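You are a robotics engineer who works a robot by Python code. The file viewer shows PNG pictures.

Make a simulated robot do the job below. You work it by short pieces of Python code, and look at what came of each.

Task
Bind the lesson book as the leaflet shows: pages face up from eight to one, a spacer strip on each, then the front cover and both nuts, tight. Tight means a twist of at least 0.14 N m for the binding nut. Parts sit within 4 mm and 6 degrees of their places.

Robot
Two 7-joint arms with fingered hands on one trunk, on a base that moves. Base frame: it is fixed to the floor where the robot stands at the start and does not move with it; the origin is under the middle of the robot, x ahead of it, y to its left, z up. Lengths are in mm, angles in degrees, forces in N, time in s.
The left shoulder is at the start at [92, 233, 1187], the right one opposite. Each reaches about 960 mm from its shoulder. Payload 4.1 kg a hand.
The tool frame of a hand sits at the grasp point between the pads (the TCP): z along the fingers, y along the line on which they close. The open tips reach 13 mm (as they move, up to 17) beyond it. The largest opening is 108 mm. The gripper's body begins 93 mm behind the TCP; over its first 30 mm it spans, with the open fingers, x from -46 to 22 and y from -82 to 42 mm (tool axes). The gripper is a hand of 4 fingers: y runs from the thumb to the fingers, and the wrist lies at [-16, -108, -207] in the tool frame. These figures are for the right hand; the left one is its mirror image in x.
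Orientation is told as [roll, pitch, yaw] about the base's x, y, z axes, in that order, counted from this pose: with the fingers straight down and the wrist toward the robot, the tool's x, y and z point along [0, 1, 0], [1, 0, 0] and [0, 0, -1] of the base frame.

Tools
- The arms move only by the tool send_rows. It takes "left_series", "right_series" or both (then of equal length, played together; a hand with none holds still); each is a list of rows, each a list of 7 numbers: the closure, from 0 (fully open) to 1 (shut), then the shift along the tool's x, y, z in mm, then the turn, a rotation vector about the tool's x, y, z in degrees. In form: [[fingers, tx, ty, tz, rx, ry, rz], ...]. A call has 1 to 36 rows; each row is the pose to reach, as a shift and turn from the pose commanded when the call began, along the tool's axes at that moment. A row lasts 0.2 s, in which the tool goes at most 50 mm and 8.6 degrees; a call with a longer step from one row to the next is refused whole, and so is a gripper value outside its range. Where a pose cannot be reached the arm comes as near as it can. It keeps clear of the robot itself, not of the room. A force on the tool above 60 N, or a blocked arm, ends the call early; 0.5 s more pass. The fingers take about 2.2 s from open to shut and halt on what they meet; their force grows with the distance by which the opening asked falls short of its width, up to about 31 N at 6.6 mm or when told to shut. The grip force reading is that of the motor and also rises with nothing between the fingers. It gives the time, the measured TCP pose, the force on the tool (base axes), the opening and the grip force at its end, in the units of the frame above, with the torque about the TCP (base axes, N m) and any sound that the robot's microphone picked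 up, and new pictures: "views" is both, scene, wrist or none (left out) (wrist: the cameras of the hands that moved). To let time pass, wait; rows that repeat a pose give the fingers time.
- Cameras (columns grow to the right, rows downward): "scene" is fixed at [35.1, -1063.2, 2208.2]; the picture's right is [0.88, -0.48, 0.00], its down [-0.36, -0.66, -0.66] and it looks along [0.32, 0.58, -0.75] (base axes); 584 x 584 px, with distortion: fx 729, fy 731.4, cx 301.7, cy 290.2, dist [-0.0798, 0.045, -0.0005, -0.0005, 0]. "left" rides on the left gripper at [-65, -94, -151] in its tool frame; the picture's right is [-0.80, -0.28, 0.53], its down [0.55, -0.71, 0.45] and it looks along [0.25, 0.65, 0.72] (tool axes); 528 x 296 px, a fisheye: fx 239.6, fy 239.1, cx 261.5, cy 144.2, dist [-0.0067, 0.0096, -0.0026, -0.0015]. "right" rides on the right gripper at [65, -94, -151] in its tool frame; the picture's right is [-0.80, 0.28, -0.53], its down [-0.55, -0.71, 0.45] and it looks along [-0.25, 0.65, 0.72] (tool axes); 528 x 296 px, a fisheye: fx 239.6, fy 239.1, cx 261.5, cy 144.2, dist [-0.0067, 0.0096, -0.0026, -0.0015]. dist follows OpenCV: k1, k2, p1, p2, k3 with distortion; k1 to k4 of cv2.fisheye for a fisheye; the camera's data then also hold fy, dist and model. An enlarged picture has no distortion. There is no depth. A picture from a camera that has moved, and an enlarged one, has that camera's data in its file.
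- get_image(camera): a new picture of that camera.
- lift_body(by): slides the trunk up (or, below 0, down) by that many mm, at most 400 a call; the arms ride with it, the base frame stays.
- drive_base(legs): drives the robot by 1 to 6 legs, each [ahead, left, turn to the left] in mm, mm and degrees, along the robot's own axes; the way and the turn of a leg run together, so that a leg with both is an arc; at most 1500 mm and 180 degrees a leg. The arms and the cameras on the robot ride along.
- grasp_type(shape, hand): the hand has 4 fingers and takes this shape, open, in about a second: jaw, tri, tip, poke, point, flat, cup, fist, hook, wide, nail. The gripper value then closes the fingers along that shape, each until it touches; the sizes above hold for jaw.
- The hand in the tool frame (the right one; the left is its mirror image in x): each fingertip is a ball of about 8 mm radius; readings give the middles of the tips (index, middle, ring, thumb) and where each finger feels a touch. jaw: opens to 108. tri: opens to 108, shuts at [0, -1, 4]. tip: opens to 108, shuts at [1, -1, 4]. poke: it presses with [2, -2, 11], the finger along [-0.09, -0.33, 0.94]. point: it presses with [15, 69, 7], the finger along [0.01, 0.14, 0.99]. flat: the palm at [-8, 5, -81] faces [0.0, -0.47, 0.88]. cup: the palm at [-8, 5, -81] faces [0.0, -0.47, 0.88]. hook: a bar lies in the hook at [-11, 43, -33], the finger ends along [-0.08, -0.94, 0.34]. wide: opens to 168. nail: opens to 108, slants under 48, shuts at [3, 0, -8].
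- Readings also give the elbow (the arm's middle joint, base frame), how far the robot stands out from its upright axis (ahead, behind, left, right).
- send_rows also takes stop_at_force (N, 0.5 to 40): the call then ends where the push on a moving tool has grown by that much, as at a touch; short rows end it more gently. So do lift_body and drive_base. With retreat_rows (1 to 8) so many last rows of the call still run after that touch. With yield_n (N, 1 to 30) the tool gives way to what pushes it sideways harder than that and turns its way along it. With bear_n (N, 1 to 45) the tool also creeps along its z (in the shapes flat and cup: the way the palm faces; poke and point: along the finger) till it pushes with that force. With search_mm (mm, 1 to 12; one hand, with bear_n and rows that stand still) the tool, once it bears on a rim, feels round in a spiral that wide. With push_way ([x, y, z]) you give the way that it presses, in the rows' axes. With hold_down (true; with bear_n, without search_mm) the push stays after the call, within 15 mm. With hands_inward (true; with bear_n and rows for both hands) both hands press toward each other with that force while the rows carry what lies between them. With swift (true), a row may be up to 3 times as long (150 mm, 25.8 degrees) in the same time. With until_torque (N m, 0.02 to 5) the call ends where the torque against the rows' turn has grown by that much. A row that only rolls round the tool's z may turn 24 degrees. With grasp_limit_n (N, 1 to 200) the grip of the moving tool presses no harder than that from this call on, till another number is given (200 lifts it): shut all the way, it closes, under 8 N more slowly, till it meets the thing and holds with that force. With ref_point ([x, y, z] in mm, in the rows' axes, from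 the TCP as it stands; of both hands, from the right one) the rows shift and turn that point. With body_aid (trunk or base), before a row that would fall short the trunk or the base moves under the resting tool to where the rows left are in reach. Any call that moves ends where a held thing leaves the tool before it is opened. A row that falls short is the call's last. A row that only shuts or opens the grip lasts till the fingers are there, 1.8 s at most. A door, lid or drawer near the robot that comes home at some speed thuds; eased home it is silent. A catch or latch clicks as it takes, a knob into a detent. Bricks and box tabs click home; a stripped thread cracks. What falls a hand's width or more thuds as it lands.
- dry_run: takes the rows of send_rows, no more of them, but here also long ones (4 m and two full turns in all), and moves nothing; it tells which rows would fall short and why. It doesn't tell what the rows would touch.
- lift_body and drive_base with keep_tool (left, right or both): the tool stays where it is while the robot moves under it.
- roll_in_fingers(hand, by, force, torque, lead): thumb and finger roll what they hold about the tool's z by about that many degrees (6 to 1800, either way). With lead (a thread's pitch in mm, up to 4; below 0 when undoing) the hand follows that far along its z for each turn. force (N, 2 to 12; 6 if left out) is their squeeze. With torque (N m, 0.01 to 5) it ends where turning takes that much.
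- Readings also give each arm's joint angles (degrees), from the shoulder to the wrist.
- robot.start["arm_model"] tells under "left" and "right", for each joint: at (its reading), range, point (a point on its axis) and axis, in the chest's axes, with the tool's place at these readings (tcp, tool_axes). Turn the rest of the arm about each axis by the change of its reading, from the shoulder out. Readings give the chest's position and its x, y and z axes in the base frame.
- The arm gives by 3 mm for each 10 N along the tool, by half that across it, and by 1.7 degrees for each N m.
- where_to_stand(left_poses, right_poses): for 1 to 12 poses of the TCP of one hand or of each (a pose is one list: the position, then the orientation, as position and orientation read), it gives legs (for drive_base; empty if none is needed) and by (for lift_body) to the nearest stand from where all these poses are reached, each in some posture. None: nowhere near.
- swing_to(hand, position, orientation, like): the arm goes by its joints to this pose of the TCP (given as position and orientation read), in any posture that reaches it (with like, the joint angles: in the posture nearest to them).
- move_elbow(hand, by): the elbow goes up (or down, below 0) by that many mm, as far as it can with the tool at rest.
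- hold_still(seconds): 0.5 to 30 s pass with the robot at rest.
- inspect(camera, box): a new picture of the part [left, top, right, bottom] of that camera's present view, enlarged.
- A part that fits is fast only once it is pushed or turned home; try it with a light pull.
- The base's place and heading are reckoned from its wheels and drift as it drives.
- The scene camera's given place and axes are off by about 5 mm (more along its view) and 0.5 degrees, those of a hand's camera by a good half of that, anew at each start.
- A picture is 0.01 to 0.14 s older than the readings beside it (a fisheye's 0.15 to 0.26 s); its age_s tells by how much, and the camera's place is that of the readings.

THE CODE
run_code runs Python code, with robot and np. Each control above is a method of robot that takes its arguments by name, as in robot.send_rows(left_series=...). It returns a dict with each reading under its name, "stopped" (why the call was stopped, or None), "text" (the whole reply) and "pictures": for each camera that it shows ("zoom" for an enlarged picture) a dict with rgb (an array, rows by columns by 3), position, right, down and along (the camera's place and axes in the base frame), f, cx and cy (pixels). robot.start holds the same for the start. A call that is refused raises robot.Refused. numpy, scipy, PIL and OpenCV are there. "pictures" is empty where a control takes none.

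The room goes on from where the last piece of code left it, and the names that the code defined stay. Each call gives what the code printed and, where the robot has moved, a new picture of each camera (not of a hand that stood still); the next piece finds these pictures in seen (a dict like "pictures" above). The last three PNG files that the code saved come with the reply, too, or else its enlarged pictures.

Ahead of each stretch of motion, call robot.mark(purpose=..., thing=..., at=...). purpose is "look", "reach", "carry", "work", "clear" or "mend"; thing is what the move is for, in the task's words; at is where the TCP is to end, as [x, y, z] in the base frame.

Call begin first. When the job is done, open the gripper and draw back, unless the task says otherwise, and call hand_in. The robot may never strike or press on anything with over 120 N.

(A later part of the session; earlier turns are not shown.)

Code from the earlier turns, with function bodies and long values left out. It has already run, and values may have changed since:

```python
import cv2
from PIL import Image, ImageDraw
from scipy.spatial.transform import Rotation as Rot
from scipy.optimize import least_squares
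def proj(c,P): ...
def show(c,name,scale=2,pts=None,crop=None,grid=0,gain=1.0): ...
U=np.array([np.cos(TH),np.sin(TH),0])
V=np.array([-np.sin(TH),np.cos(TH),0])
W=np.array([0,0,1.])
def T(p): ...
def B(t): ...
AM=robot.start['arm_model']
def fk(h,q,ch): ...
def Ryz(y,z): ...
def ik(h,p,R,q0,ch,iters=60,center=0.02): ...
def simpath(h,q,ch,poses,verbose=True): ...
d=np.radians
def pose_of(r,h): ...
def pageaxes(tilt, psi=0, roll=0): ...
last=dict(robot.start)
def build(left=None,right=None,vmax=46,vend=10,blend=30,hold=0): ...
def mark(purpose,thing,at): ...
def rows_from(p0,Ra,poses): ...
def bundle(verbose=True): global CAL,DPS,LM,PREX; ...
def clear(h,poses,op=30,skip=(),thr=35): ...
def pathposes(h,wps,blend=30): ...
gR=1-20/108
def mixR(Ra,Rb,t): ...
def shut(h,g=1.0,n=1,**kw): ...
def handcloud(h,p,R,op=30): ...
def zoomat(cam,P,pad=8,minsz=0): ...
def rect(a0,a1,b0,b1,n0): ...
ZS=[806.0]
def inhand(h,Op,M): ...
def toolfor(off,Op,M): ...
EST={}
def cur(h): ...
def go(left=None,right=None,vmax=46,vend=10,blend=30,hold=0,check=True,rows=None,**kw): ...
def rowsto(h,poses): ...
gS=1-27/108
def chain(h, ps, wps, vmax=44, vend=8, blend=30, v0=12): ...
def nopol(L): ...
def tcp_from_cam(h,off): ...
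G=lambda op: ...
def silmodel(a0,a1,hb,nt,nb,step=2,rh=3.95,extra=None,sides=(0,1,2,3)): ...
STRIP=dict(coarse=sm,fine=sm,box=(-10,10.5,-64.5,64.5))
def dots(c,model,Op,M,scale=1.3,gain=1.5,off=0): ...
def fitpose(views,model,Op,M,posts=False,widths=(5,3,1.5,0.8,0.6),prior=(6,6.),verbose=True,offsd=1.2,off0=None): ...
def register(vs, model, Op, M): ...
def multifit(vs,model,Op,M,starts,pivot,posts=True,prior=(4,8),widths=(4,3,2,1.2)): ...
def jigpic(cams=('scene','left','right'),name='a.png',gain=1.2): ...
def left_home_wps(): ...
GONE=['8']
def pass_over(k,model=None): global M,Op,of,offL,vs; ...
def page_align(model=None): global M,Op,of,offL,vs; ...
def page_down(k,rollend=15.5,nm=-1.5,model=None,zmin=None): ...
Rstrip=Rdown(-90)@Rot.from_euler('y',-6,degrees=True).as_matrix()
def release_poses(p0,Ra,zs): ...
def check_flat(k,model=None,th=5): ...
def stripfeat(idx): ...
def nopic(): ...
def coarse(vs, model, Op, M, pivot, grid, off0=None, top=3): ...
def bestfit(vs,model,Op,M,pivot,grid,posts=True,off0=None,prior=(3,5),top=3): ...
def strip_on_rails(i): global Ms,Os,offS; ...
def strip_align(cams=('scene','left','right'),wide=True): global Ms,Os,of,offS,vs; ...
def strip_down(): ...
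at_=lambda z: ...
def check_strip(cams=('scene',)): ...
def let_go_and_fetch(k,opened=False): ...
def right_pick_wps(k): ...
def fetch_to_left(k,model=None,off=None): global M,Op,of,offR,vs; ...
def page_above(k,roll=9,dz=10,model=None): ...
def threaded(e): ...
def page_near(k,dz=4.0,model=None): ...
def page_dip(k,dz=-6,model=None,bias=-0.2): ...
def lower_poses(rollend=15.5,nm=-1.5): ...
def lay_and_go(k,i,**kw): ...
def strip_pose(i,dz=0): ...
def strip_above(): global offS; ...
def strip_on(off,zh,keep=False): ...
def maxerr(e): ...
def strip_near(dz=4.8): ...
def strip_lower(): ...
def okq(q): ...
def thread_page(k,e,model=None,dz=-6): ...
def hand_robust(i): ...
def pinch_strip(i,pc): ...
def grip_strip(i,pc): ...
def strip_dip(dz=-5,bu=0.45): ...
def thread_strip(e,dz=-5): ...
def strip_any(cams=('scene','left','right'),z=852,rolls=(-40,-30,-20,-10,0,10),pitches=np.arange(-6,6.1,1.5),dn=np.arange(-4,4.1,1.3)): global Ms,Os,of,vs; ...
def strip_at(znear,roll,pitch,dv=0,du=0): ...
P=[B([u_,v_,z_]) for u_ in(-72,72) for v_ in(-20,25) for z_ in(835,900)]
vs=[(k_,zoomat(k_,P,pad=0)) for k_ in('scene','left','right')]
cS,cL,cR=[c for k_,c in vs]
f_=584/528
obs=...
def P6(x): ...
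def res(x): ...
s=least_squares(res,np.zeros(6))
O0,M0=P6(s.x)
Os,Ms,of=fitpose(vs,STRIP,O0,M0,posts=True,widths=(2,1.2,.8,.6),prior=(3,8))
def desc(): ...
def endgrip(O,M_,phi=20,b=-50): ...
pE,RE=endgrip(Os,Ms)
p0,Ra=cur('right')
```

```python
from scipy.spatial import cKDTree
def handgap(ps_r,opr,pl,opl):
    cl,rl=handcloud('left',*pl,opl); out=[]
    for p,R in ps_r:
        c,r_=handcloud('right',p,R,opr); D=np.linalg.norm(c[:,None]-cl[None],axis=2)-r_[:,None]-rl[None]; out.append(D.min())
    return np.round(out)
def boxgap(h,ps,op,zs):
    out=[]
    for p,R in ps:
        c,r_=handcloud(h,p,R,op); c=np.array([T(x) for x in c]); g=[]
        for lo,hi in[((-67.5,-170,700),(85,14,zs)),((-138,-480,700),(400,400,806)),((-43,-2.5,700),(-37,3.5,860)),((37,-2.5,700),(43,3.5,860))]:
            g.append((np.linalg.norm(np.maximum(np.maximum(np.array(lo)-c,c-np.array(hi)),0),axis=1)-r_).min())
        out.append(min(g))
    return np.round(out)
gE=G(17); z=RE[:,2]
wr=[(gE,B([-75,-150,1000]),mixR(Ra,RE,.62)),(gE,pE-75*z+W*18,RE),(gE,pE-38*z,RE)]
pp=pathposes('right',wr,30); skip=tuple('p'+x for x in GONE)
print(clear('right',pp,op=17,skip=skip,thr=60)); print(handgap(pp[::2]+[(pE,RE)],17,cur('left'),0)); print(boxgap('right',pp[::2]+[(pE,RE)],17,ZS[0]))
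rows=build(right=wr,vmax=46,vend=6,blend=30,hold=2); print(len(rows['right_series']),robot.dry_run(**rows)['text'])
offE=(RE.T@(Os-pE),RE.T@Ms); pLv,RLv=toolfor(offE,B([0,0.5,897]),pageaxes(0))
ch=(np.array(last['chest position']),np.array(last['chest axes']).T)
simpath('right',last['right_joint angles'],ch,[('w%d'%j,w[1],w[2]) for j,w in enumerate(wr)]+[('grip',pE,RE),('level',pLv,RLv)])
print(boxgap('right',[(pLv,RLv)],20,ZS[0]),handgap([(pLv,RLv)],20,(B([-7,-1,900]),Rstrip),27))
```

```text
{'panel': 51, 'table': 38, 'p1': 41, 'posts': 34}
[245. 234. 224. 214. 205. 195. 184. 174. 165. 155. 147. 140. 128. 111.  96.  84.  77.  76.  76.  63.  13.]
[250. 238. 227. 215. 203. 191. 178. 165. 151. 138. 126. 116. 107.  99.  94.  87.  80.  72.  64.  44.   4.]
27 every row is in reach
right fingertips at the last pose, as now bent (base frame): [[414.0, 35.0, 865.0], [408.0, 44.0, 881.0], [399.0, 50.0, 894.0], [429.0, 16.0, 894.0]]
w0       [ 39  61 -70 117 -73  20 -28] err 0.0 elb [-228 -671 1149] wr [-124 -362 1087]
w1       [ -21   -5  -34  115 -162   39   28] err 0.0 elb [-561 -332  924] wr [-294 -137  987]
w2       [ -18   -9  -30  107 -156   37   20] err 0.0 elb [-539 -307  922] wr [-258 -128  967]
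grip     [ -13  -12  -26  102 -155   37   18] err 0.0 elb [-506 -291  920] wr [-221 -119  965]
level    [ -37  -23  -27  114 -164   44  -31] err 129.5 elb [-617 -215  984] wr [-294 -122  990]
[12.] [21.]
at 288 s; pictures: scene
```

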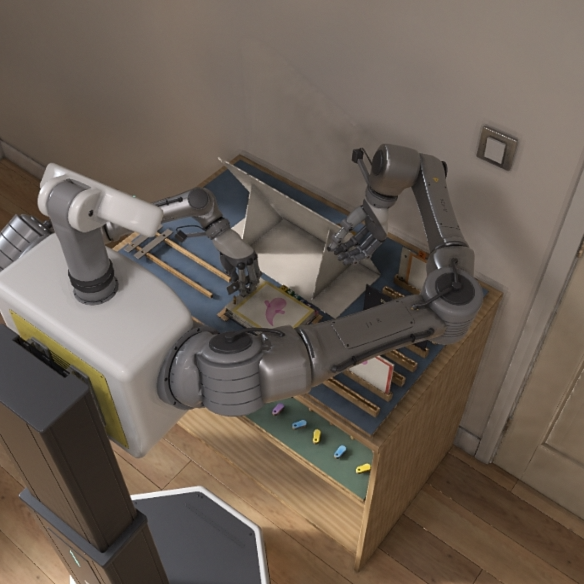

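```python
p0,Ra=cur('right'); base=[(w[0],w[1],w[2]) for w in wr]+[(gE,pE,RE)]
for yaw,tilt,roll in[(0,0,0),(0,-15,0),(0,-15,-15),(20,0,0),(20,-12,0),(35,0,0),(0,-10,-25)]:
    Mt=pageaxes(tilt,yaw,roll); pLv,RLv=toolfor(offE,B([0,0.5,897]),Mt)
    t_=robot.dry_run(right_series=rows_from(p0,Ra,base+[(1,pLv,RLv)]))['text']; print(yaw,tilt,roll,t_.split('\n')[0][:300])
r_=robot.dry_run(right_series=rows_from(p0,Ra,base)); print({k_:v for k_,v in r_.items() if k_!='pictures'})
# other postures for the grip pose
rng=np.random.default_rng(0); rg=np.array(AM['right']['range']); sol=[]
for t in range(40):
    q,ep,er,pts=ik('right',pE,RE,rg[:,0]+(rg[:,1]-rg[:,0])*rng.random(7),ch,iters=80)
    if ep<1 and er<.5 and all(np.abs(q-s_).max()>25 for s_ in sol): sol.append(q); print(np.round(q),np.round(T(pts[3])))
```

```text
0 0 0 right hand would fall short: row 5 (row 5: the arm would meet the robot's body; short by 18.0 mm and 61.0 degrees; another posture of the arm reaches the last pose; with body_aid the robot looks for a place from which the rows are in reach)
0 -15 0 right hand would fall short: row 5 (row 5: the arm would meet the robot's body; short by 27.0 mm and 56.0 degrees; another posture of the arm reaches the last pose; with body_aid the robot looks for a place from which the rows are in reach)
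0 -15 -15 right hand would fall short: row 5 (row 5: the arm would meet the robot's body; short by 25.0 mm and 36.0 degrees; another posture of the arm reaches the last pose; with body_aid the robot looks for a place from which the rows are in reach)
20 0 0 right hand would fall short: row 5 (row 5: the arm would meet the robot's body; short by 11.0 mm and 24.0 degrees; another posture of the arm reaches the last pose; with body_aid the robot looks for a place from which the rows are in reach)
20 -12 0 every row is in reach
35 0 0 every row is in reach
0 -10 -25 right hand would fall short: row 5 (row 5: the arm would meet the robot's body; short by 19.0 mm and 24.0 degrees; another posture of the arm reaches the last pose; with body_aid the robot looks for a place from which the rows are in reach)
{'stopped': None, 'text': 'every row is in reach\nright fingertips at the last pose, as now bent (base frame): [[444.0, 58.0, 863.0], [438.0, 67.0, 879.0], [429.0, 73.0, 892.0], [459.0, 39.0, 892.0]]', 'every row is in reach': '', 'right fingertips at the last pose, as now bent (base frame)': [[444.0, 58.0, 863.0], [438.0, 67.0, 879.0], [429.0, 73.0, 892.0], [459.0, 39.0, 892.0]]}
[  -7.   -5.  -52.  105.  -13.  -36. -112.] [-479. -329.  910.]
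[ 41.  20. -96. 102. -36. -54. -25.] [-183. -448. 1012.]
[  6.   7. -63. 103. -26. -38. -80.] [-396. -400.  909.]
[ -13.  -12.  -27.  102. -155.   37.   19.] [-505. -292.  920.]
at 288 s; pictures: scene
```

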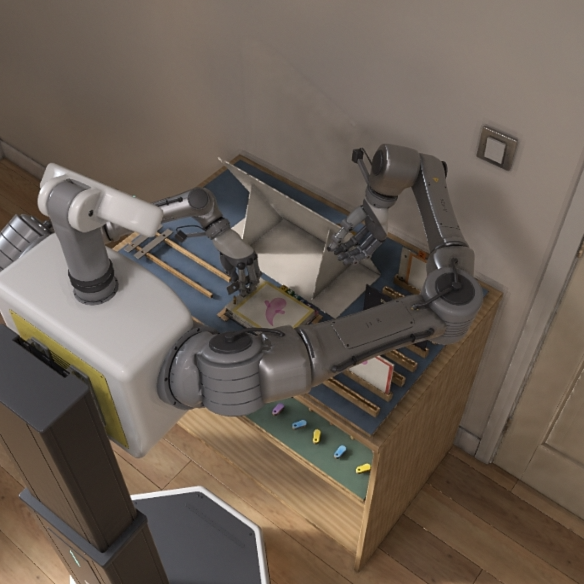

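```python
pP=pE-70*RE[:,2]+W*10
qP,ep,er,pts=ik('right',pP,RE,[41,20,-96,102,-36,-54,-25],ch,iters=60); print(np.round(qP),ep,er,np.round(T(pts[3])))
q0=np.array(last['right_joint angles']); pp=[fk('right',q0+(qP-q0)*f,ch) for f in np.linspace(0,1,21)]
print([np.round(T(x[0])).astype(int).tolist() for x in pp[::2]]); print([np.round(T(x[2][3])).astype(int).tolist() for x in pp[::4]])
pq=[x[:2] for x in pp]; print(clear('right',pq,op=20,skip=skip,thr=80),handgap(pq,20,cur('left'),0),boxgap('right',pq,20,ZS[0]))
for yaw,tilt in[(0,0),(15,0)]:
    pLv,RLv=toolfor(offE,B([0,0.5,897]),pageaxes(tilt,yaw,0)); simpath('right',qP,ch,[('grip',pE,RE),('level',pLv,RLv),('back',pLv-50*RLv[:,2],RLv)])
```

```text
[ 25.  20. -90. 111. -40. -56. -41.] 3.5979010423182454e-13 2.1992022412427035e-14 [-272. -469.  957.]
[[42, -234, 1106], [29, -166, 1060], [9, -102, 1030], [-12, -46, 1014], [-29, -2, 1007], [-41, 28, 1003], [-48, 43, 997], [-53, 45, 983], [-62, 36, 960], [-80, 17, 929], [-111, -9, 894]]
[[-88, -552, 1275], [-95, -539, 1201], [-119, -525, 1128], [-158, -509, 1061], [-210, -491, 1003], [-272, -469, 957]]
{'panel': 14, 'table': 53, 'p1': 62, 'posts': 57} [244. 202. 162. 124.  91.  60.  34.  12.  -3.  -7.   0.   7.   7.   9.  12.  18.  28.  38.  47.  58.  73.] [251. 219. 191. 168. 149. 134. 123. 109.  93.  83.  80.  73.  67.  63.  62.  64.  67.  66.  57.  53.  51.]
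grip     [ 29  19 -85 102 -35 -48 -40] err 0.0 elb [-246 -453  967] wr [-221 -119  965]
level    [ 41  11 -95 106 -16 -89 -87] err 0.0 elb [-191 -387  998] wr [-254  -57 1005]
back     [ 34  11 -96 110 -23 -93 -90] err 0.0 elb [-228 -400  971] wr [-301  -74 1005]
grip     [ 29  19 -85 102 -35 -48 -40] err 0.0 elb [-246 -453  967] wr [-221 -119  965]
level    [  46   22 -100  113  -15  -74  -89] err 0.0 elb [-156 -447 1038] wr [-230 -120 1005]
back     [  40   24 -101  118  -21  -77  -92] err 0.0 elb [-187 -474 1016] wr [-271 -149 1005]
at 288 s; pictures: none, as the robot has not moved
```

```python
best=[]
for uq,vq,zq in[(-130,-150,950),(-150,-200,960),(-160,-130,930),(-130,-220,1000),(-170,-170,960)]:
  for yw in(0,-20,15):
    Rq=Rot.from_euler('z',yw,degrees=True).as_matrix()@RE; pQ=B([uq,vq,zq])
    qQ,ep,er,pts=ik('right',pQ,Rq,[35,35,-90,115,-45,-45,-35],ch,iters=40,center=0.005)
    if ep>1: continue
    pq=[fk('right',q0+(qQ-q0)*f,ch)[:2] for f in np.linspace(0,1,21)]
    cl=clear('right',pq[1:],op=20,skip=skip,thr=200)
    print((uq,vq,zq),yw,np.round(qQ).astype(int),np.round(T(pts[3])).astype(int),{k_:v for k_,v in cl.items() if v<80},handgap(pq,20,cur('left'),0).min(),boxgap('right',pq,20,ZS[0]).min())
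```

```text
(-130, -150, 950) 0 [ 25  44 -93 133 -44 -56 -39] [-283 -610 1024] {'panel': 25, 'p1': 65} 52.0 105.0
(-130, -150, 950) -20 [ 16  29 -88 129 -48 -77 -42] [-328 -532  955] {'panel': 18, 'p1': 70} 16.0 102.0
(-130, -150, 950) 15 [ 31  53 -94 131 -44 -35 -34] [-260 -649 1081] {'panel': 36, 'p1': 45} 76.0 103.0
(-150, -200, 960) 0 [ 21  53 -93 137 -50 -52 -35] [-314 -660 1057] {'panel': 33, 'p1': 39} 75.0 98.0
(-150, -200, 960) -20 [ 13  37 -90 135 -52 -76 -41] [-351 -584  976] {'panel': 21, 'p1': 68} 39.0 103.0
(-150, -200, 960) 15 [ 26  63 -91 135 -52 -30 -29] [-301 -694 1115] {'panel': 44, 'p1': 16} 104.0 87.0
(-160, -130, 930) 0 [ 21  39 -95 130 -48 -58 -40] [-304 -588  996] {'panel': 22, 'p1': 60} 42.0 84.0
(-160, -130, 930) -20 [ 13  25 -91 124 -53 -77 -42] [-356 -513  939] {'panel': 19, 'p1': 54, 'posts': 77} 13.0 77.0
(-160, -130, 930) 15 [ 28  48 -96 130 -47 -39 -36] [-272 -629 1049] {'panel': 31, 'p1': 44} 66.0 84.0
(-130, -220, 1000) 0 [ 25  59 -92 143 -44 -52 -35] [-297 -680 1095] {'panel': 38, 'p1': 53} 92.0 129.0
(-130, -220, 1000) -20 [ 17  41 -88 142 -46 -79 -44] [-325 -600  996] {'panel': 24} 50.0 134.0
(-130, -220, 1000) 15 [ 29  69 -89 139 -48 -27 -28] [-295 -713 1158] {'panel': 46, 'p1': 30} 125.0 119.0
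(-170, -170, 960) 0 [ 20  46 -95 137 -49 -58 -40] [-314 -628 1024] {'panel': 28, 'p1': 53} 63.0 97.0
(-170, -170, 960) -20 [ 12  31 -91 133 -54 -79 -44] [-363 -548  952] {'panel': 22, 'p1': 64} 30.0 92.0
(-170, -170, 960) 15 [ 27  57 -96 136 -49 -38 -36] [-288 -669 1085] {'panel': 39, 'p1': 31} 89.0 94.0
at 288 s; pictures: none, as the robot has not moved
```

```python
pLv,RLv=toolfor(offE,B([0,0.5,897]),pageaxes(0,8,0)); ok_=[]
for qA in([42,68,-80,118,-60,0,-50],[38,62,-82,124,-55,0,-45],[48,70,-75,112,-65,0,-60],[35,58,-85,126,-55,0,-40],[45,60,-80,115,-60,0,-50]):
    qA=np.array(qA,float); qs=[q0+(qA-q0)*f for f in(.35,.7,1)]+[qA+(qP-qA)*f for f in(.3,.65)]
    off_=lambda f:0
    wr=[(gE,)+fk('right',q,ch)[:2] for q in qs]+[(gE,pP,RE),(gE,pE-36*RE[:,2],RE)]
    pp=pathposes('right',wr,25); rows=build(right=wr,vmax=46,vend=6,blend=25,hold=2); n=len(rows['right_series'])
    t_=robot.dry_run(right_series=rows['right_series'][:-2]+rows_from(p0,Ra,[(gE,pE,RE),(1,pLv,RLv)]))['text'] if n<=36 else 'long'
    print(qA,n,[np.round(T(w[1])).astype(int).tolist() for w in wr[:5]],clear('right',pp,op=17,skip=skip,thr=70),handgap(pp,17,cur('left'),0).min(),t_.split('\n')[0][:120]); ok_.append((wr,rows))
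```

```text
[ 42.  68. -80. 118. -60.   0. -50.] 28 [[24, -186, 1033], [-5, -171, 1012], [-23, -204, 1011], [-27, -140, 978], [-54, -73, 933]] {'panel': 46, 'table': 38, 'p1': 14, 'posts': 33} 40.0 right hand would fall short: row 28 (row 28: the arm would meet the robot's body; short by 19.0 mm and 53.0 degrees; ano
[ 38.  62. -82. 124. -55.   0. -45.] 27 [[-10, -163, 1025], [-69, -127, 1009], [-101, -147, 1008], [-81, -101, 978], [-82, -53, 935]] {'panel': 48, 'table': 38, 'p1': 28, 'posts': 33} 42.0 right hand would fall short: row 27 (row 27: the arm would meet the robot's body; short by 18.0 mm and 53.0 degrees; ano
[ 48.  70. -75. 112. -65.   0. -60.] 29 [[55, -194, 1056], [58, -188, 1055], [57, -226, 1075], [32, -154, 1020], [-22, -80, 951]] {'panel': 36, 'table': 38, 'p1': 6, 'posts': 33} 28.0 right hand would fall short: row 29 (row 29: the arm would meet the robot's body; short by 19.0 mm and 53.0 degrees; ano
[ 35.  58. -85. 126. -55.   0. -40.] 28 [[-28, -153, 1011], [-110, -109, 991], [-155, -121, 992], [-121, -80, 968], [-103, -41, 931]] {'panel': 49, 'table': 38, 'p1': 29, 'posts': 33} 42.0 right hand would fall short: row 28 (row 28: the arm would meet the robot's body; short by 19.0 mm and 53.0 degrees; ano
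[ 45.  60. -80. 115. -60.   0. -50.] 28 [[23, -162, 1038], [-5, -126, 1023], [-18, -145, 1025], [-27, -95, 992], [-55, -49, 943]] {'panel': 39, 'table': 38, 'p1': 22, 'posts': 33} 32.0 right hand would fall short: row 28 (row 28: the arm would meet the robot's body; short by 19.0 mm and 53.0 degrees; ano
at 288 s; pictures: scene
```

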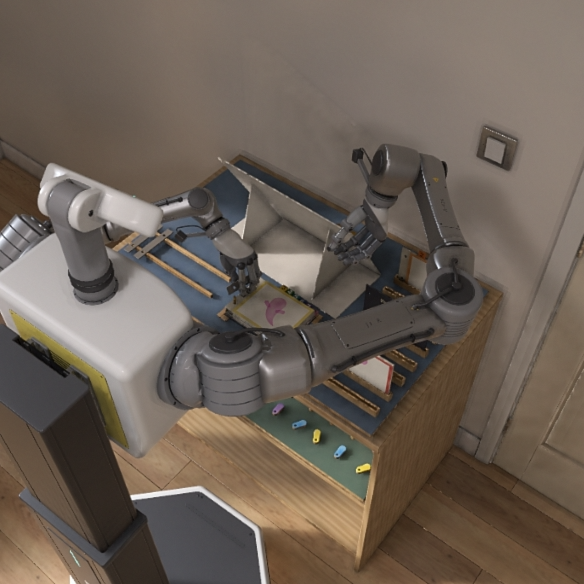

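```python
z=RE[:,2]; wr=[(gE,B([-75,-150,1000]),mixR(Ra,RE,.62)),(gE,pE-75*z+W*18,RE),(gE,pE-38*z,RE)]
mark('mend','spacer strip',pE); r=go(right=wr,vmax=46,vend=6,blend=30,hold=2,views='both')
def strip_track(cams=('scene','left','right'),posts=True,widths=(3,2,1.2,.8,.6)):
    global Os,Ms,of,vs
    P=np.vstack([rect(-12,12,-66,66,0)@Ms.T+Os]+([[LM['pn'],LM['pf']]] if posts else [])); vs=[(k_,zoomat(k_,P,pad=3)) for k_ in cams]
    Os,Ms,of=fitpose(vs,STRIP,Os,Ms,posts=posts,widths=widths,prior=(3,8)); desc()
    Image.fromarray(np.hstack([dots(c,STRIP,Os,Ms,1.0,off=of[k_],gain=1.5) for k_,c in vs])).save('a.png')
strip_track(); print('right by camera',np.round(T(tcp_from_cam('right',of['right'])),1),'est',np.round(T(cur('right')[0]),1),'aim',np.round(T(pE-38*z),1))
```

```text
t 294.4 rows 27 stopped None []
right T [-81.1  -0.7 881.9] ori [-86.6, 34.7, 129.5] F [-0.1, -0.1, 1.4] tq [0.03, -0.04, 0.0] open 17.1 grip 0.0 q [ -13   -3  -34  109 -163   36   35]
 fit: s 31/37 sP 21/27 l 41/51 lP 26/26 r 6/12 rP 24/27 | move [-0.2  0.1 -0.8] [-1.9  6.8 -1.1] sd [0.12 0.18 0.18] off {'l': [0.5, -0.0, 0.1], 'r': [-0.8, 1.1, 0.0], 's': [-0.3, 0.2, 0.1]}
centre [  7.6  10.9 864.5] axes a,b,n in uvw [[-0.28, -0.51, -0.81], [0.93, 0.05, -0.36], [0.23, -0.86, 0.46]]
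corners [[-49.9, 14.0, 895.3], [-55.8, 3.5, 878.6], [70.3, 20.9, 849.0], [64.5, 10.5, 832.3]]
in hand [ 11.5  -9.  -17.5] [[-0.17, 0.23, 0.96], [0.95, -0.21, 0.22], [0.25, 0.95, -0.19]]
right by camera [-80.4  -2.1 881.5] est [-80.7  -1.2 882.3] aim [-80.4  -1.6 882.5]
at 294 s; pictures: scene, right, a.png
```

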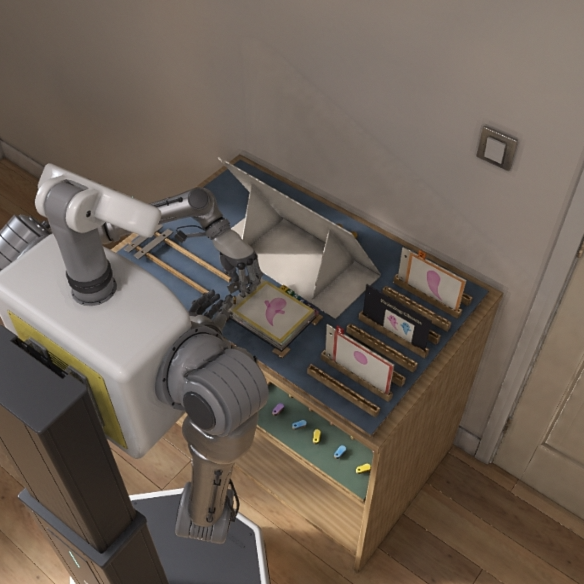

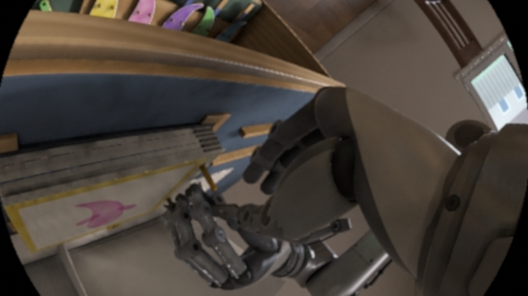

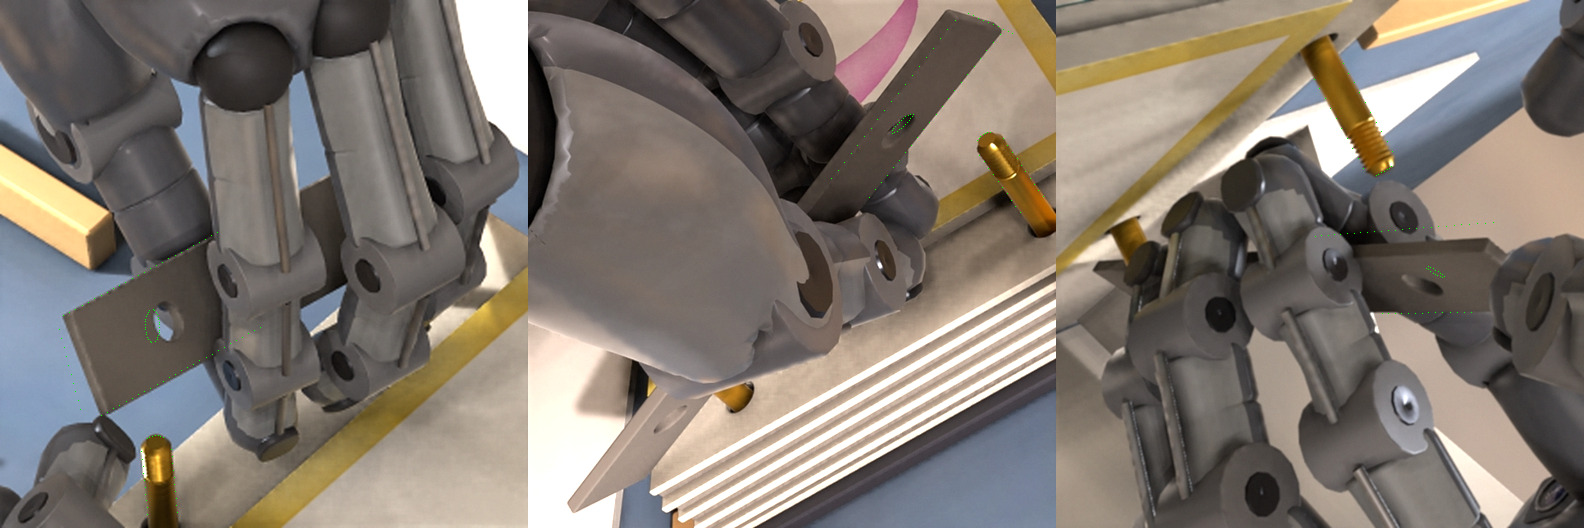

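```python
P=np.vstack([rect(-12,12,-66,66,0)@Ms.T+Os,[LM['pn'],LM['pf']]]); vs=[(k_,zoomat(k_,P,pad=3)) for k_ in('scene','left','right')]
Os,Ms,of=bestfit(vs,STRIP,Os,Ms,Os-30*Ms[:,1],dict(da=np.arange(-3,3.1,1.5),db=np.arange(0,8.1,1.3),dn=np.arange(-2,2.1,1),yaw=np.arange(-4,4.1,2),pitch=[-2,0,2],roll=[-8,0,8]),off0=of,prior=(3,8)); desc()
Image.fromarray(np.hstack([dots(c,STRIP,Os,Ms,1.0,off=of[k_],gain=1.5) for k_,c in vs])).save('a.png')
```

```text
coarse [ 0.   1.3  1.  -2.  -8.   0. ] [164, 145, 173]
 fit: s 66/82 sP 24/26 l 13/20 lP 24/26 r 24/26 rP 23/27 | move [ 0. -0.  0.] [ 0. -0. -0.] sd [0.12 0.18 0.17] off {'l': [0.4, 0.1, 0.2], 'r': [-0.9, 1.1, -0.1], 's': [-0.2, 0.2, 0.1]}
centre [  9.3  10.2 864.5] axes a,b,n in uvw [[-0.24, -0.64, -0.73], [0.93, 0.06, -0.36], [0.28, -0.76, 0.58]]
corners [[-48.6, 14.0, 894.6], [-53.6, 0.8, 879.8], [71.3, 21.8, 847.6], [66.3, 8.7, 832.7]]
in hand [ 13.2  -8.3 -17.6] [[-0.13, 0.39, 0.91], [0.95, -0.22, 0.22], [0.28, 0.9, -0.34]]
at 294 s; pictures: a.png
```

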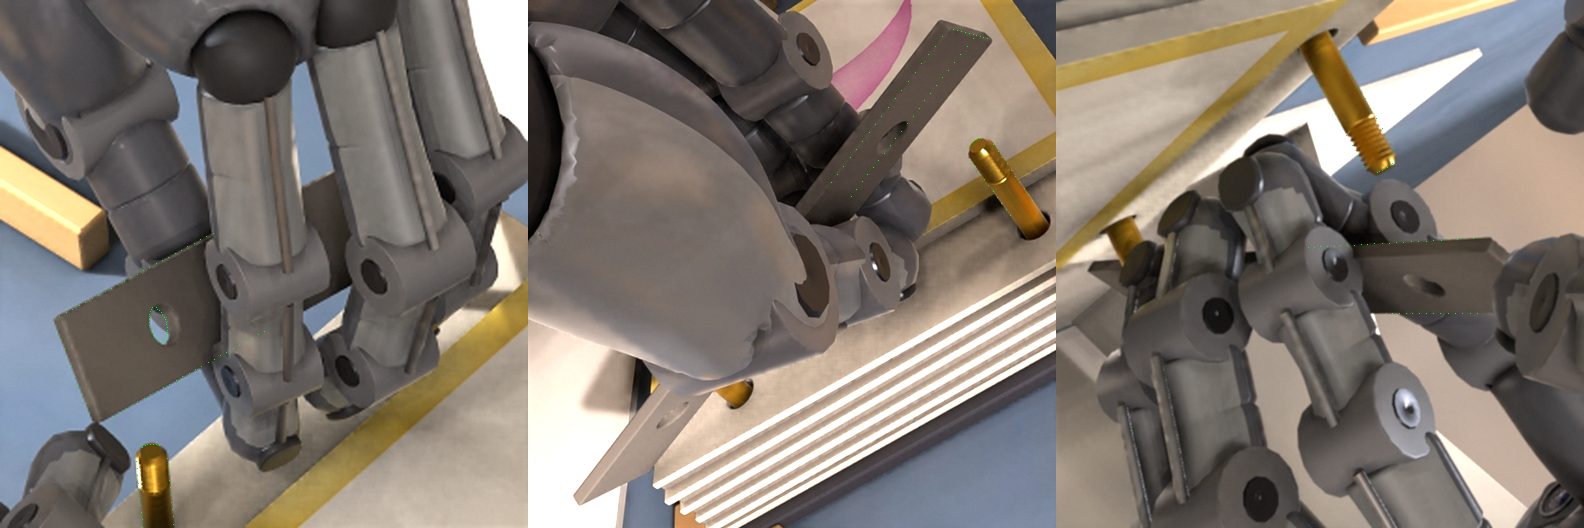

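```python
pE,RE=endgrip(Os,Ms,b=-49); p0,Ra=cur('right'); z=RE[:,2]; print(np.round(T(pE),1),handgap([(pE,RE)],17,cur('left'),0),boxgap('right',[(pE,RE)],17,ZS[0]))
offE=(RE.T@(Os-pE),RE.T@Ms)
for yaw,tilt,c_ in[(35,0,[0,0,905]),(30,0,[0,0,905]),(40,0,[0,0,905]),(35,0,[10,-30,905]),(25,-10,[10,-30,905])]:
    pLv,RLv=toolfor(offE,B(c_),pageaxes(tilt,yaw,0))
    print(yaw,tilt,c_,robot.dry_run(right_series=rows_from(p0,Ra,[(gE,pE,RE),(1,pLv,RLv),(gE,pLv-45*RLv[:,2],RLv)]))['text'].split('\n')[0][:200])
ps=[(gE,pE-s_*z,RE) for s_ in(31,22,13,6,2,0,0,0)]
mark('mend','spacer strip',pE); r=go(rows=rowsto('right',ps),views='both')
P=rect(-14,14,-70,-25,0)@Ms.T+Os; show(np.hstack([cv2.resize(zoomat(k_,P,pad=8)['rgb'],(528,528)) for k_ in('scene','left','right')]),'a.png',1,gain=1.6)
```

```text
[-40.2   6.3 882.3] [9.] [3.]
35 0 [0, 0, 905] every row is in reach
30 0 [0, 0, 905] every row is in reach
40 0 [0, 0, 905] every row is in reach
35 0 [10, -30, 905] every row is in reach
25 -10 [10, -30, 905] every row is in reach
t 296.2 rows 8 stopped None ['left_touch: [[-19.1, 20.2, -31.7], -, -, -]', 'right_touch: [-, -, -, [2.9, -20.4, 13.3]]']
right T [-41.9   5.7 883.6] ori [-83.4, 35.7, 133.4] F [-0.3, -1.1, 0.1] tq [0.01, 0.0, 0.02] open 17.3 grip 0.0 q [  -2    0  -34  106 -164   42   44]
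at 296 s; pictures: scene, right, a.png
```

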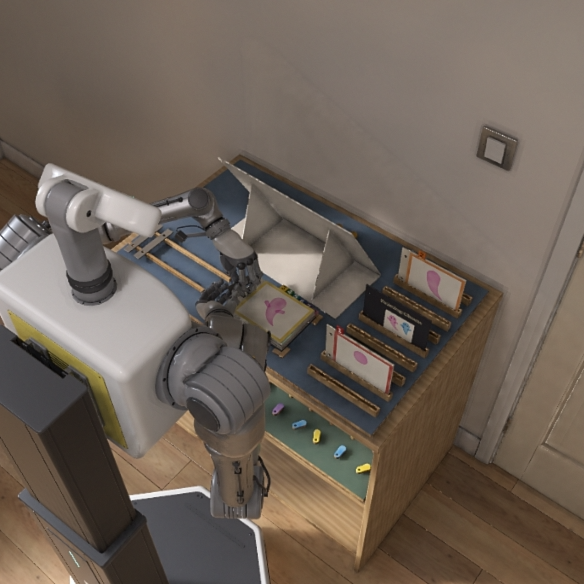

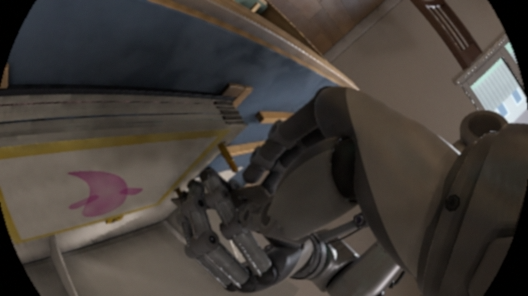

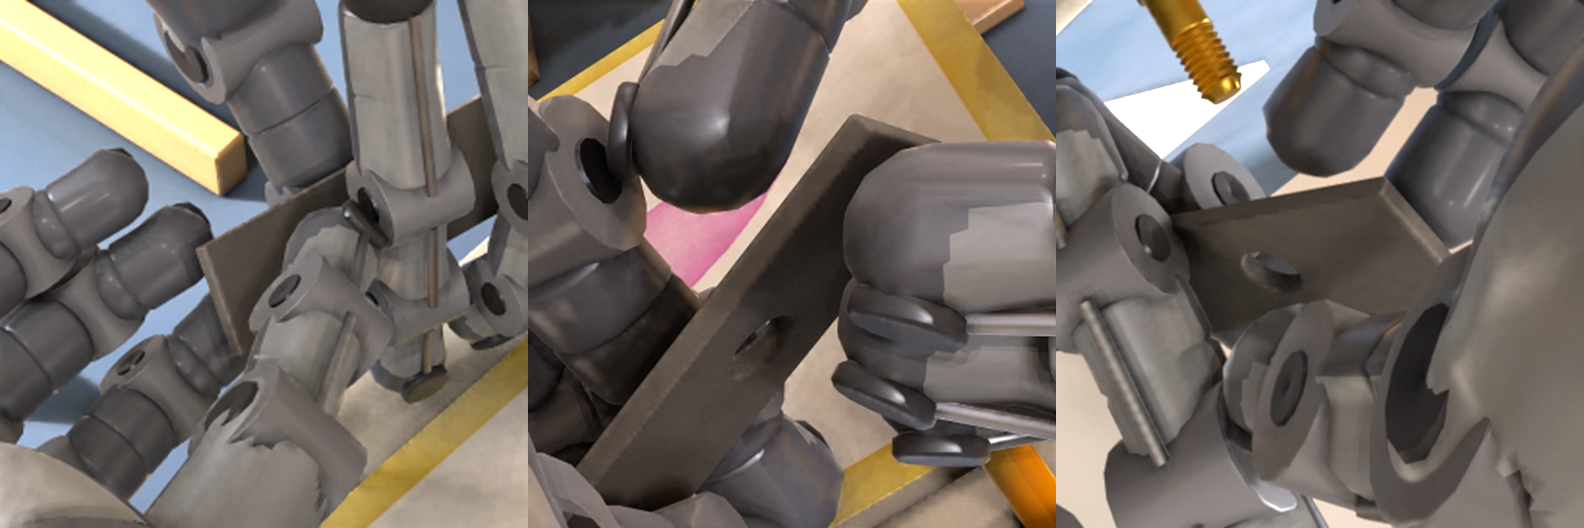

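```python
r=shut('right',grasp_limit_n=200); print(r.get('left_touch'),r.get('right_touch'))
P=np.vstack([rect(-12,12,-66,66,0)@Ms.T+Os,[LM['pn'],LM['pf']]]); vs=[(k_,zoomat(k_,P,pad=3)) for k_ in('scene','left','right')]
Os,Ms,of=bestfit(vs,STRIP,Os,Ms,Os-49*Ms[:,1],dict(da=np.arange(-3,3.1,1.5),db=[-2,0,2],dn=np.arange(-3,3.1,1),yaw=np.arange(-4,4.1,2),pitch=[-4,-2,0,2,4],roll=[-8,0,8]),off0=of,prior=(3,8)); desc()
Image.fromarray(np.hstack([dots(c,STRIP,Os,Ms,1.0,off=of[k_],gain=1.5) for k_,c in vs])).save('a.png')
```

```text
t 298.2 stopped in row 1 (left hand): the held thing left the tool; the commanded pose is now the measured one ['left_touch: [[-11.3, 0.1, -14.3], -, -, -]', 'right_touch: [[8.7, 2.8, 4.2], [-8.4, 3.0, 2.9], -, [1.6, 0.1, 1.8]]']
right T [-41.8   8.3 883. ] ori [-83.4, 35.7, 133.5] F [-0.8, 0.2, -0.1] tq [0.05, 0.01, 0.03] open 0.7 grip 30.5 q [  -2    0  -34  106 -164   42   44]
[[8.2, 7.8, 3.4], [-12.0, 6.7, 2.3], [-26.9, 2.0, 0.9], [2.2, -5.0, 2.1]]
[[-11.3, 0.1, -14.3], None, None, None] [[8.7, 2.8, 4.2], [-8.4, 3.0, 2.9], None, [1.6, 0.1, 1.8]]
 coarse [ 0. -2.  1. -4.  8.  4.] [84, 74, 80]
 fit: s 26/30 sP 0/0 l 16/19 lP 9/10 r 9/12 rP 26/27 | move [ 0.2 -0.4 -0.2] [-0.2  0.8 -0.3] sd [0.31 0.26 0.24] off {'l': [0.6, -0.2, 0.7], 'r': [-0.5, 0.5, 0.2], 's': [0.0, 0.0, 0.0]}
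centre [  6.9  15.2 866.5] axes a,b,n in uvw [[-0.23, -0.47, -0.85], [0.92, 0.18, -0.34], [0.31, -0.87, 0.39]]
corners [[-50.8, 9.7, 896.8], [-55.4, 0.1, 879.3], [68.2, 32.9, 852.6], [63.5, 23.3, 835.1]]
in hand [ 10.2 -12.3 -20.7] [[-0.11, 0.18, 0.98], [0.93, -0.32, 0.16], [0.34, 0.93, -0.13]]
at 298 s; pictures: scene, right, a.png
```

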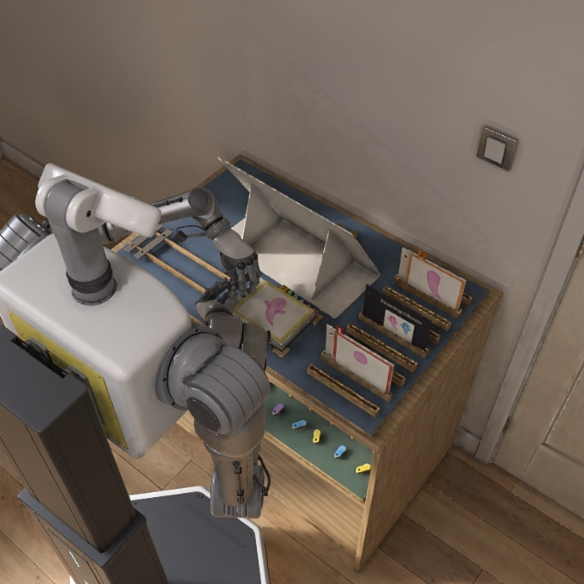

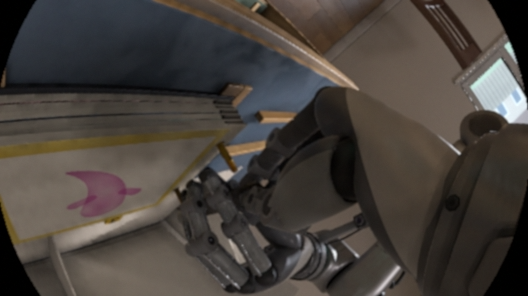

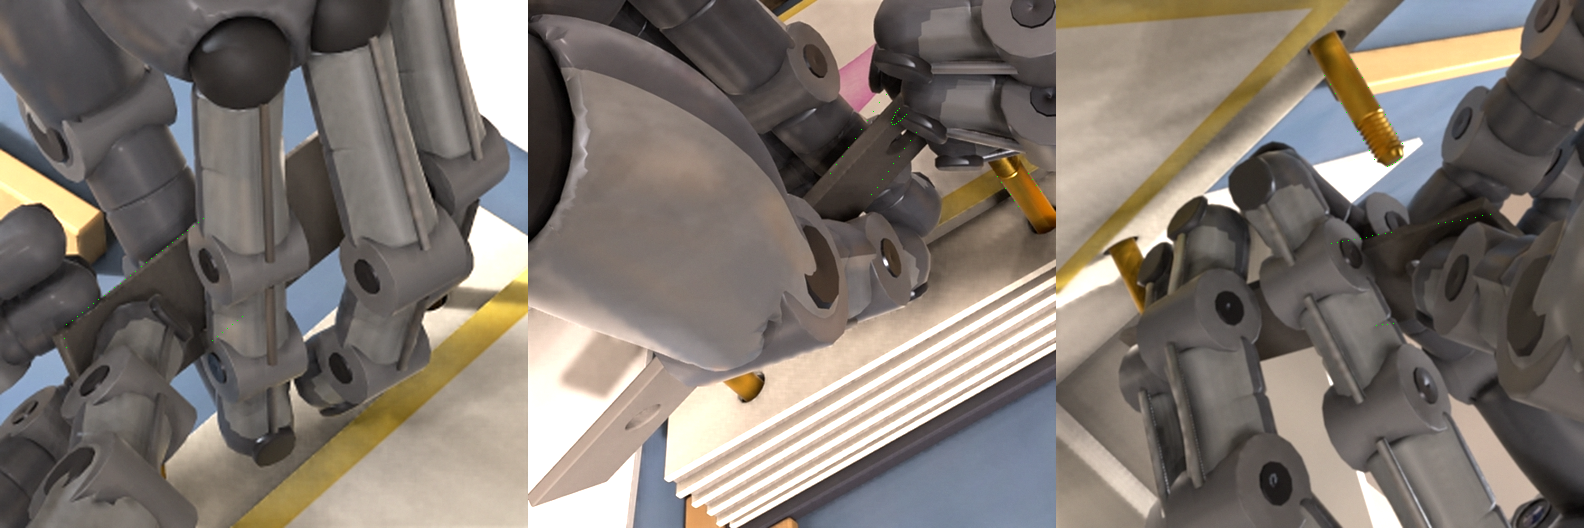

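```python
EST['left']=pose_of(last,'left'); EST['right']=pose_of(last,'right')
p0,Ra=cur('left'); RS35=Rot.from_euler('z',32,degrees=True).as_matrix()@Rstrip; g44=G(44)
ps=[(g44,p0+U*2,Ra)]*1+[(g44,p0+U*3,Ra)]*3+[(g44,p0+U*4-Ra[:,2]*s_,Ra) for s_ in(6,16,30)]
ps=chain('left',ps,[(g44,p0+U*5-Ra[:,2]*62,Ra),(gS,B([0,-2,955]),RS35)],vmax=36,vend=6,blend=16)
print(clear('left',[x[1:] for x in ps],op=40,skip=tuple('p'+x for x in GONE)))
mark('mend','spacer strip',ps[-1][1]); r=go(rows=rowsto('left',ps+[ps[-1]]),views='both')
P=rect(-25,25,-70,70,0)@Ms.T+Os; vs=[(k_,zoomat(k_,P,pad=3)) for k_ in('scene','left','right')]
show(np.hstack([cv2.resize(c['rgb'],(528,528)) for k_,c in vs]),'a.png',1,gain=1.5)
```

```text
{'panel': 32, 'table': 28, 'posts': 21}
t 303.1 rows 18 stopped None ['right_touch: [[7.5, 6.8, 5.9], [0.7, 14.2, -6.3], -, [3.1, 3.6, 1.1]]']
left T [  0.1  -3.2 954.9] ori [-5.8, -0.1, -34.4] F [0.3, -0.5, -0.9] tq [0.0, 0.0, 0.03] open 29.3 grip 0.1 q [ 32  45 -38 124  63 -72   5]
at 303 s; pictures: scene, left, a.png
```

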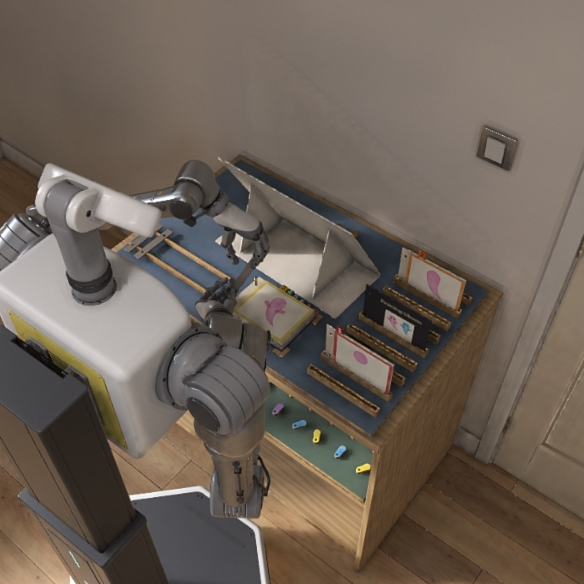

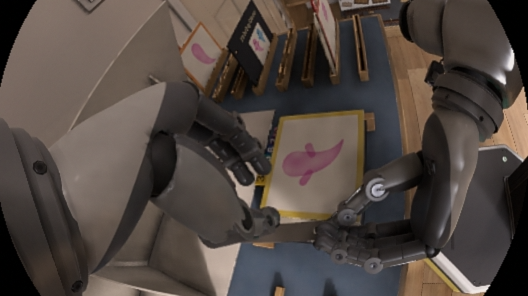

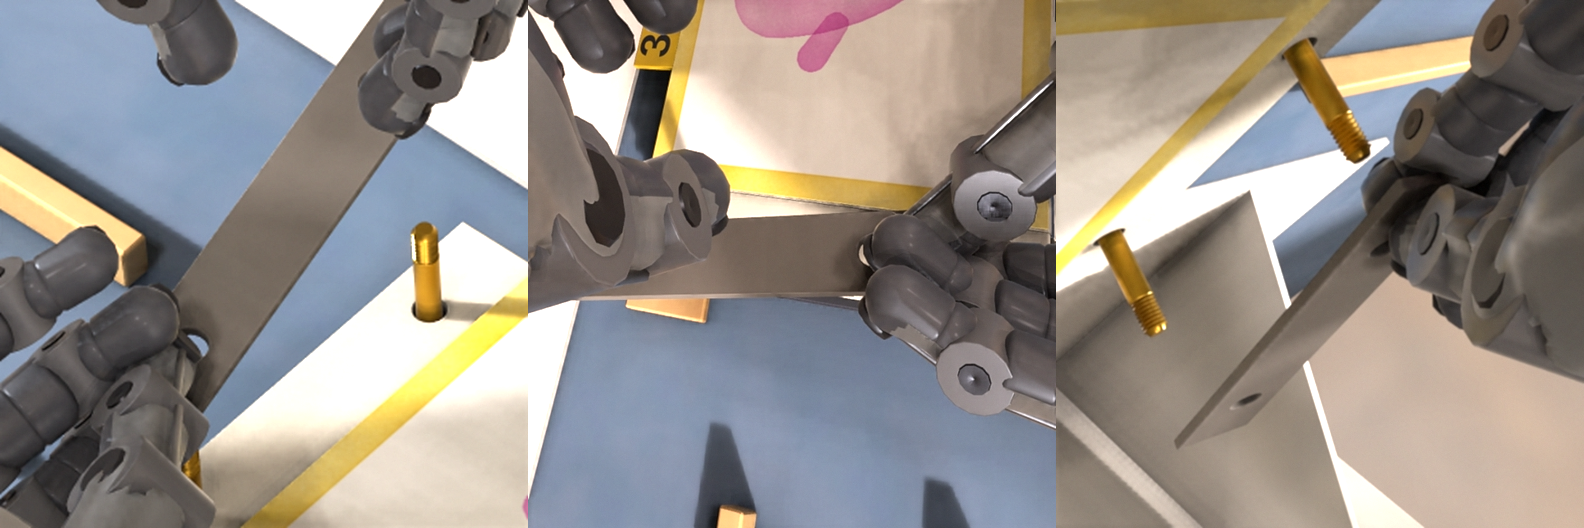

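```python
print(last['right_fingertips'],last['right_opening'],last['right_gripper_force'],last.get('right_touch'))
cS,cL,cR=[c for k_,c in vs]
obs=[(cS,(193*f_,345*f_),(0,-40,1.5)),(cR,(1245-1056,401),(0,40,1.5)),(cR,(1177-1056,446),(10.25,64.5,1.5)),(cR,(1251-1056,429),(-10.25,64.5,1.5)),(cL,(868-528,250),(0,-40,1.5))]
lines=[(cS,(290*f_,150*f_),-10.25),(cS,(355*f_,193*f_),10.25),(cL,(800-528,214),10.25),(cL,(800-528,294),-10.25)]
def P6(x): return B([10,20,885])+x[:3],Rot.from_rotvec(x[3:]).as_matrix()@pageaxes(0,15,0)
def res(x):
    O,M_=P6(x); o=[proj(c,(O+M_@np.array(pm))[None])[0]-uv for c,uv,pm in obs]
    for c,uv,a in lines:
        q=proj(c,np.array([O+M_@[a,-30,1.5],O+M_@[a,30,1.5]])); t=q[1]-q[0]; t/=np.linalg.norm(t); o.append([t[0]*(uv[1]-q[0][1])-t[1]*(uv[0]-q[0][0])])
    return np.concatenate(o)
s=least_squares(res,np.zeros(6)); print(np.round(s.fun,1)); Os,Ms=P6(s.x); strip_track(); print('in right',[np.round(x.T,2).tolist() for x in inhand('right',Os,Ms)])
```

```text
[[10.5, 10.2, 6.2], [-9.3, -2.9, 1.0], [-27.1, -0.2, -0.6], [2.4, 1.5, -0.1]] 0.0 31.0 [[7.5, 6.8, 5.9], [0.7, 14.2, -6.3], None, [3.1, 3.6, 1.1]]
[ 3.2  2.1 -1.9  0.1 -1.   2.9 -5.2 -2.4  2.9 -0.3 12.4 -2.1  1.9 -2.4]
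 fit: s 76/80 sP 27/27 l 59/63 lP 0/0 r 117/119 rP 24/33 | move [-0.4 -0.6  0.8] [-0.7 -2.9 -0.7] sd [0.3  0.3  0.14] off {'l': [0.2, 0.0, 0.0], 'r': [-0.4, 0.5, 0.2], 's': [-0.3, 0.2, 0.0]}
centre [ 11.5  15.6 877.3] axes a,b,n in uvw [[0.19, -0.97, -0.17], [0.98, 0.18, 0.09], [-0.06, -0.18, 0.98]]
corners [[-53.6, 14.3, 871.8], [-49.6, -5.5, 868.3], [72.8, 37.4, 883.3], [76.8, 17.5, 879.9]]
in hand [27.3 -9.4 75.2] [[-0.33, 0.92, 0.2], [0.91, 0.37, -0.18], [-0.24, 0.12, -0.96]]
in right [[5.06, -5.81, 53.55], [[0.72, -0.69, -0.07], [-0.09, -0.19, 0.98], [-0.69, -0.7, -0.2]]]
at 303 s; pictures: a.png
```

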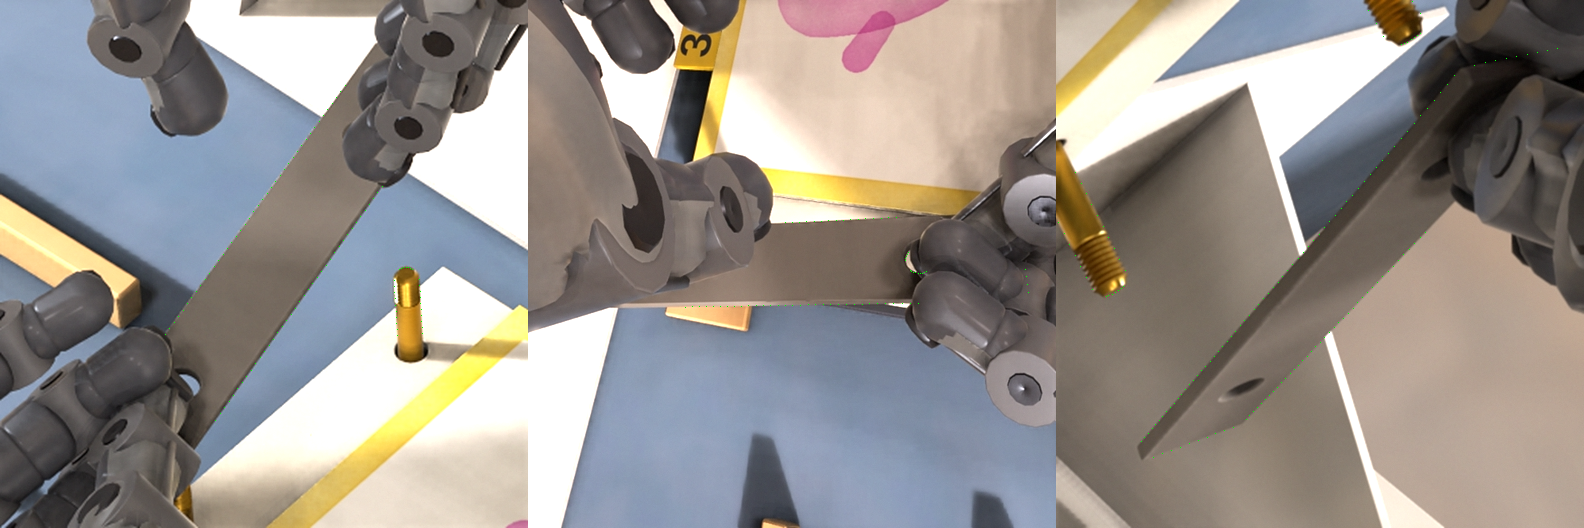

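```python
def left_on_strip(zt=3.2):
    R=Ms@pageaxes(0).T@Rot.from_euler('z',-2.5,degrees=True).as_matrix()@Rstrip; return Os-R@np.array([6.5,-1.0,zt]),R
EST['left']=(tcp_from_cam('left',of['left']),cur('left')[1]); print(np.round(T(EST['left'][0]),1),np.round(T(pose_of(last,'left')[0]),1))
p,R=left_on_strip(); g34=G(34); n_=Ms[:,2]
print(np.round(T(p),1),handgap([cur('right')],0,(p,R),34),boxgap('left',[(p,R)],34,ZS[0]),clear('left',[(p,R)],op=34,skip=tuple('p'+x for x in GONE)))
mark('mend','spacer strip',p); r=go(left=[(g34,p+n_*32,R),(g34,p,R)],vmax=24,vend=3,blend=12,hold=2,views='both')
strip_track(); pc=tcp_from_cam('left',of['left']); print('strip in left by camera',np.round(cur('left')[1].T@(Os-pc),1),last['left_fingertips'])
```

```text
[ -1.4  -4.1 953.9] [  0.1  -3.2 954.9]
[  5.4  13.1 880.4] [24.] [5.] {'posts': 5}
t 306.0 rows 12 stopped None ['right_touch: [[9.3, 7.0, 5.6], -, -, [5.7, 5.2, 0.8]]']
left T [  5.4  14.1 880.3] ori [-1.2, 9.6, -57.5] F [-0.5, 0.9, 0.8] tq [0.0, 0.03, -0.01] open 34.7 grip 0.0 q [ 38  44 -48 112  69 -74 -22]
 fit: s 69/71 sP 0/0 l 61/62 lP 0/0 r 58/60 rP 28/34 | move [ 0.4  0.8 -3.3] [-3.  -3.7 -0.5] sd [0.32 0.34 0.13] off {'l': [0.6, 0.2, 0.7], 'r': [-0.6, 0.5, 0.1], 's': [-0.0, 0.0, -0.0]}
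centre [ 12.4  15.8 874. ] axes a,b,n in uvw [[0.18, -0.98, -0.1], [0.98, 0.18, 0.04], [-0.02, -0.11, 0.99]]
corners [[-52.8, 14.5, 871.2], [-49.1, -5.5, 869.1], [74.0, 37.5, 875.9], [77.8, 17.4, 873.8]]
in hand [ 7.4 -0.   6.3] [[0.03, 1.0, -0.07], [1.0, -0.03, -0.05], [-0.05, -0.07, -1.0]]
strip in left by camera [ 7.8 -0.4  6.2] [[-8.4, 24.4, 3.6], [9.9, 23.1, 4.6], [27.4, 25.0, 0.3], [2.4, -23.6, 2.9]]
at 306 s; pictures: scene, left, a.png
```

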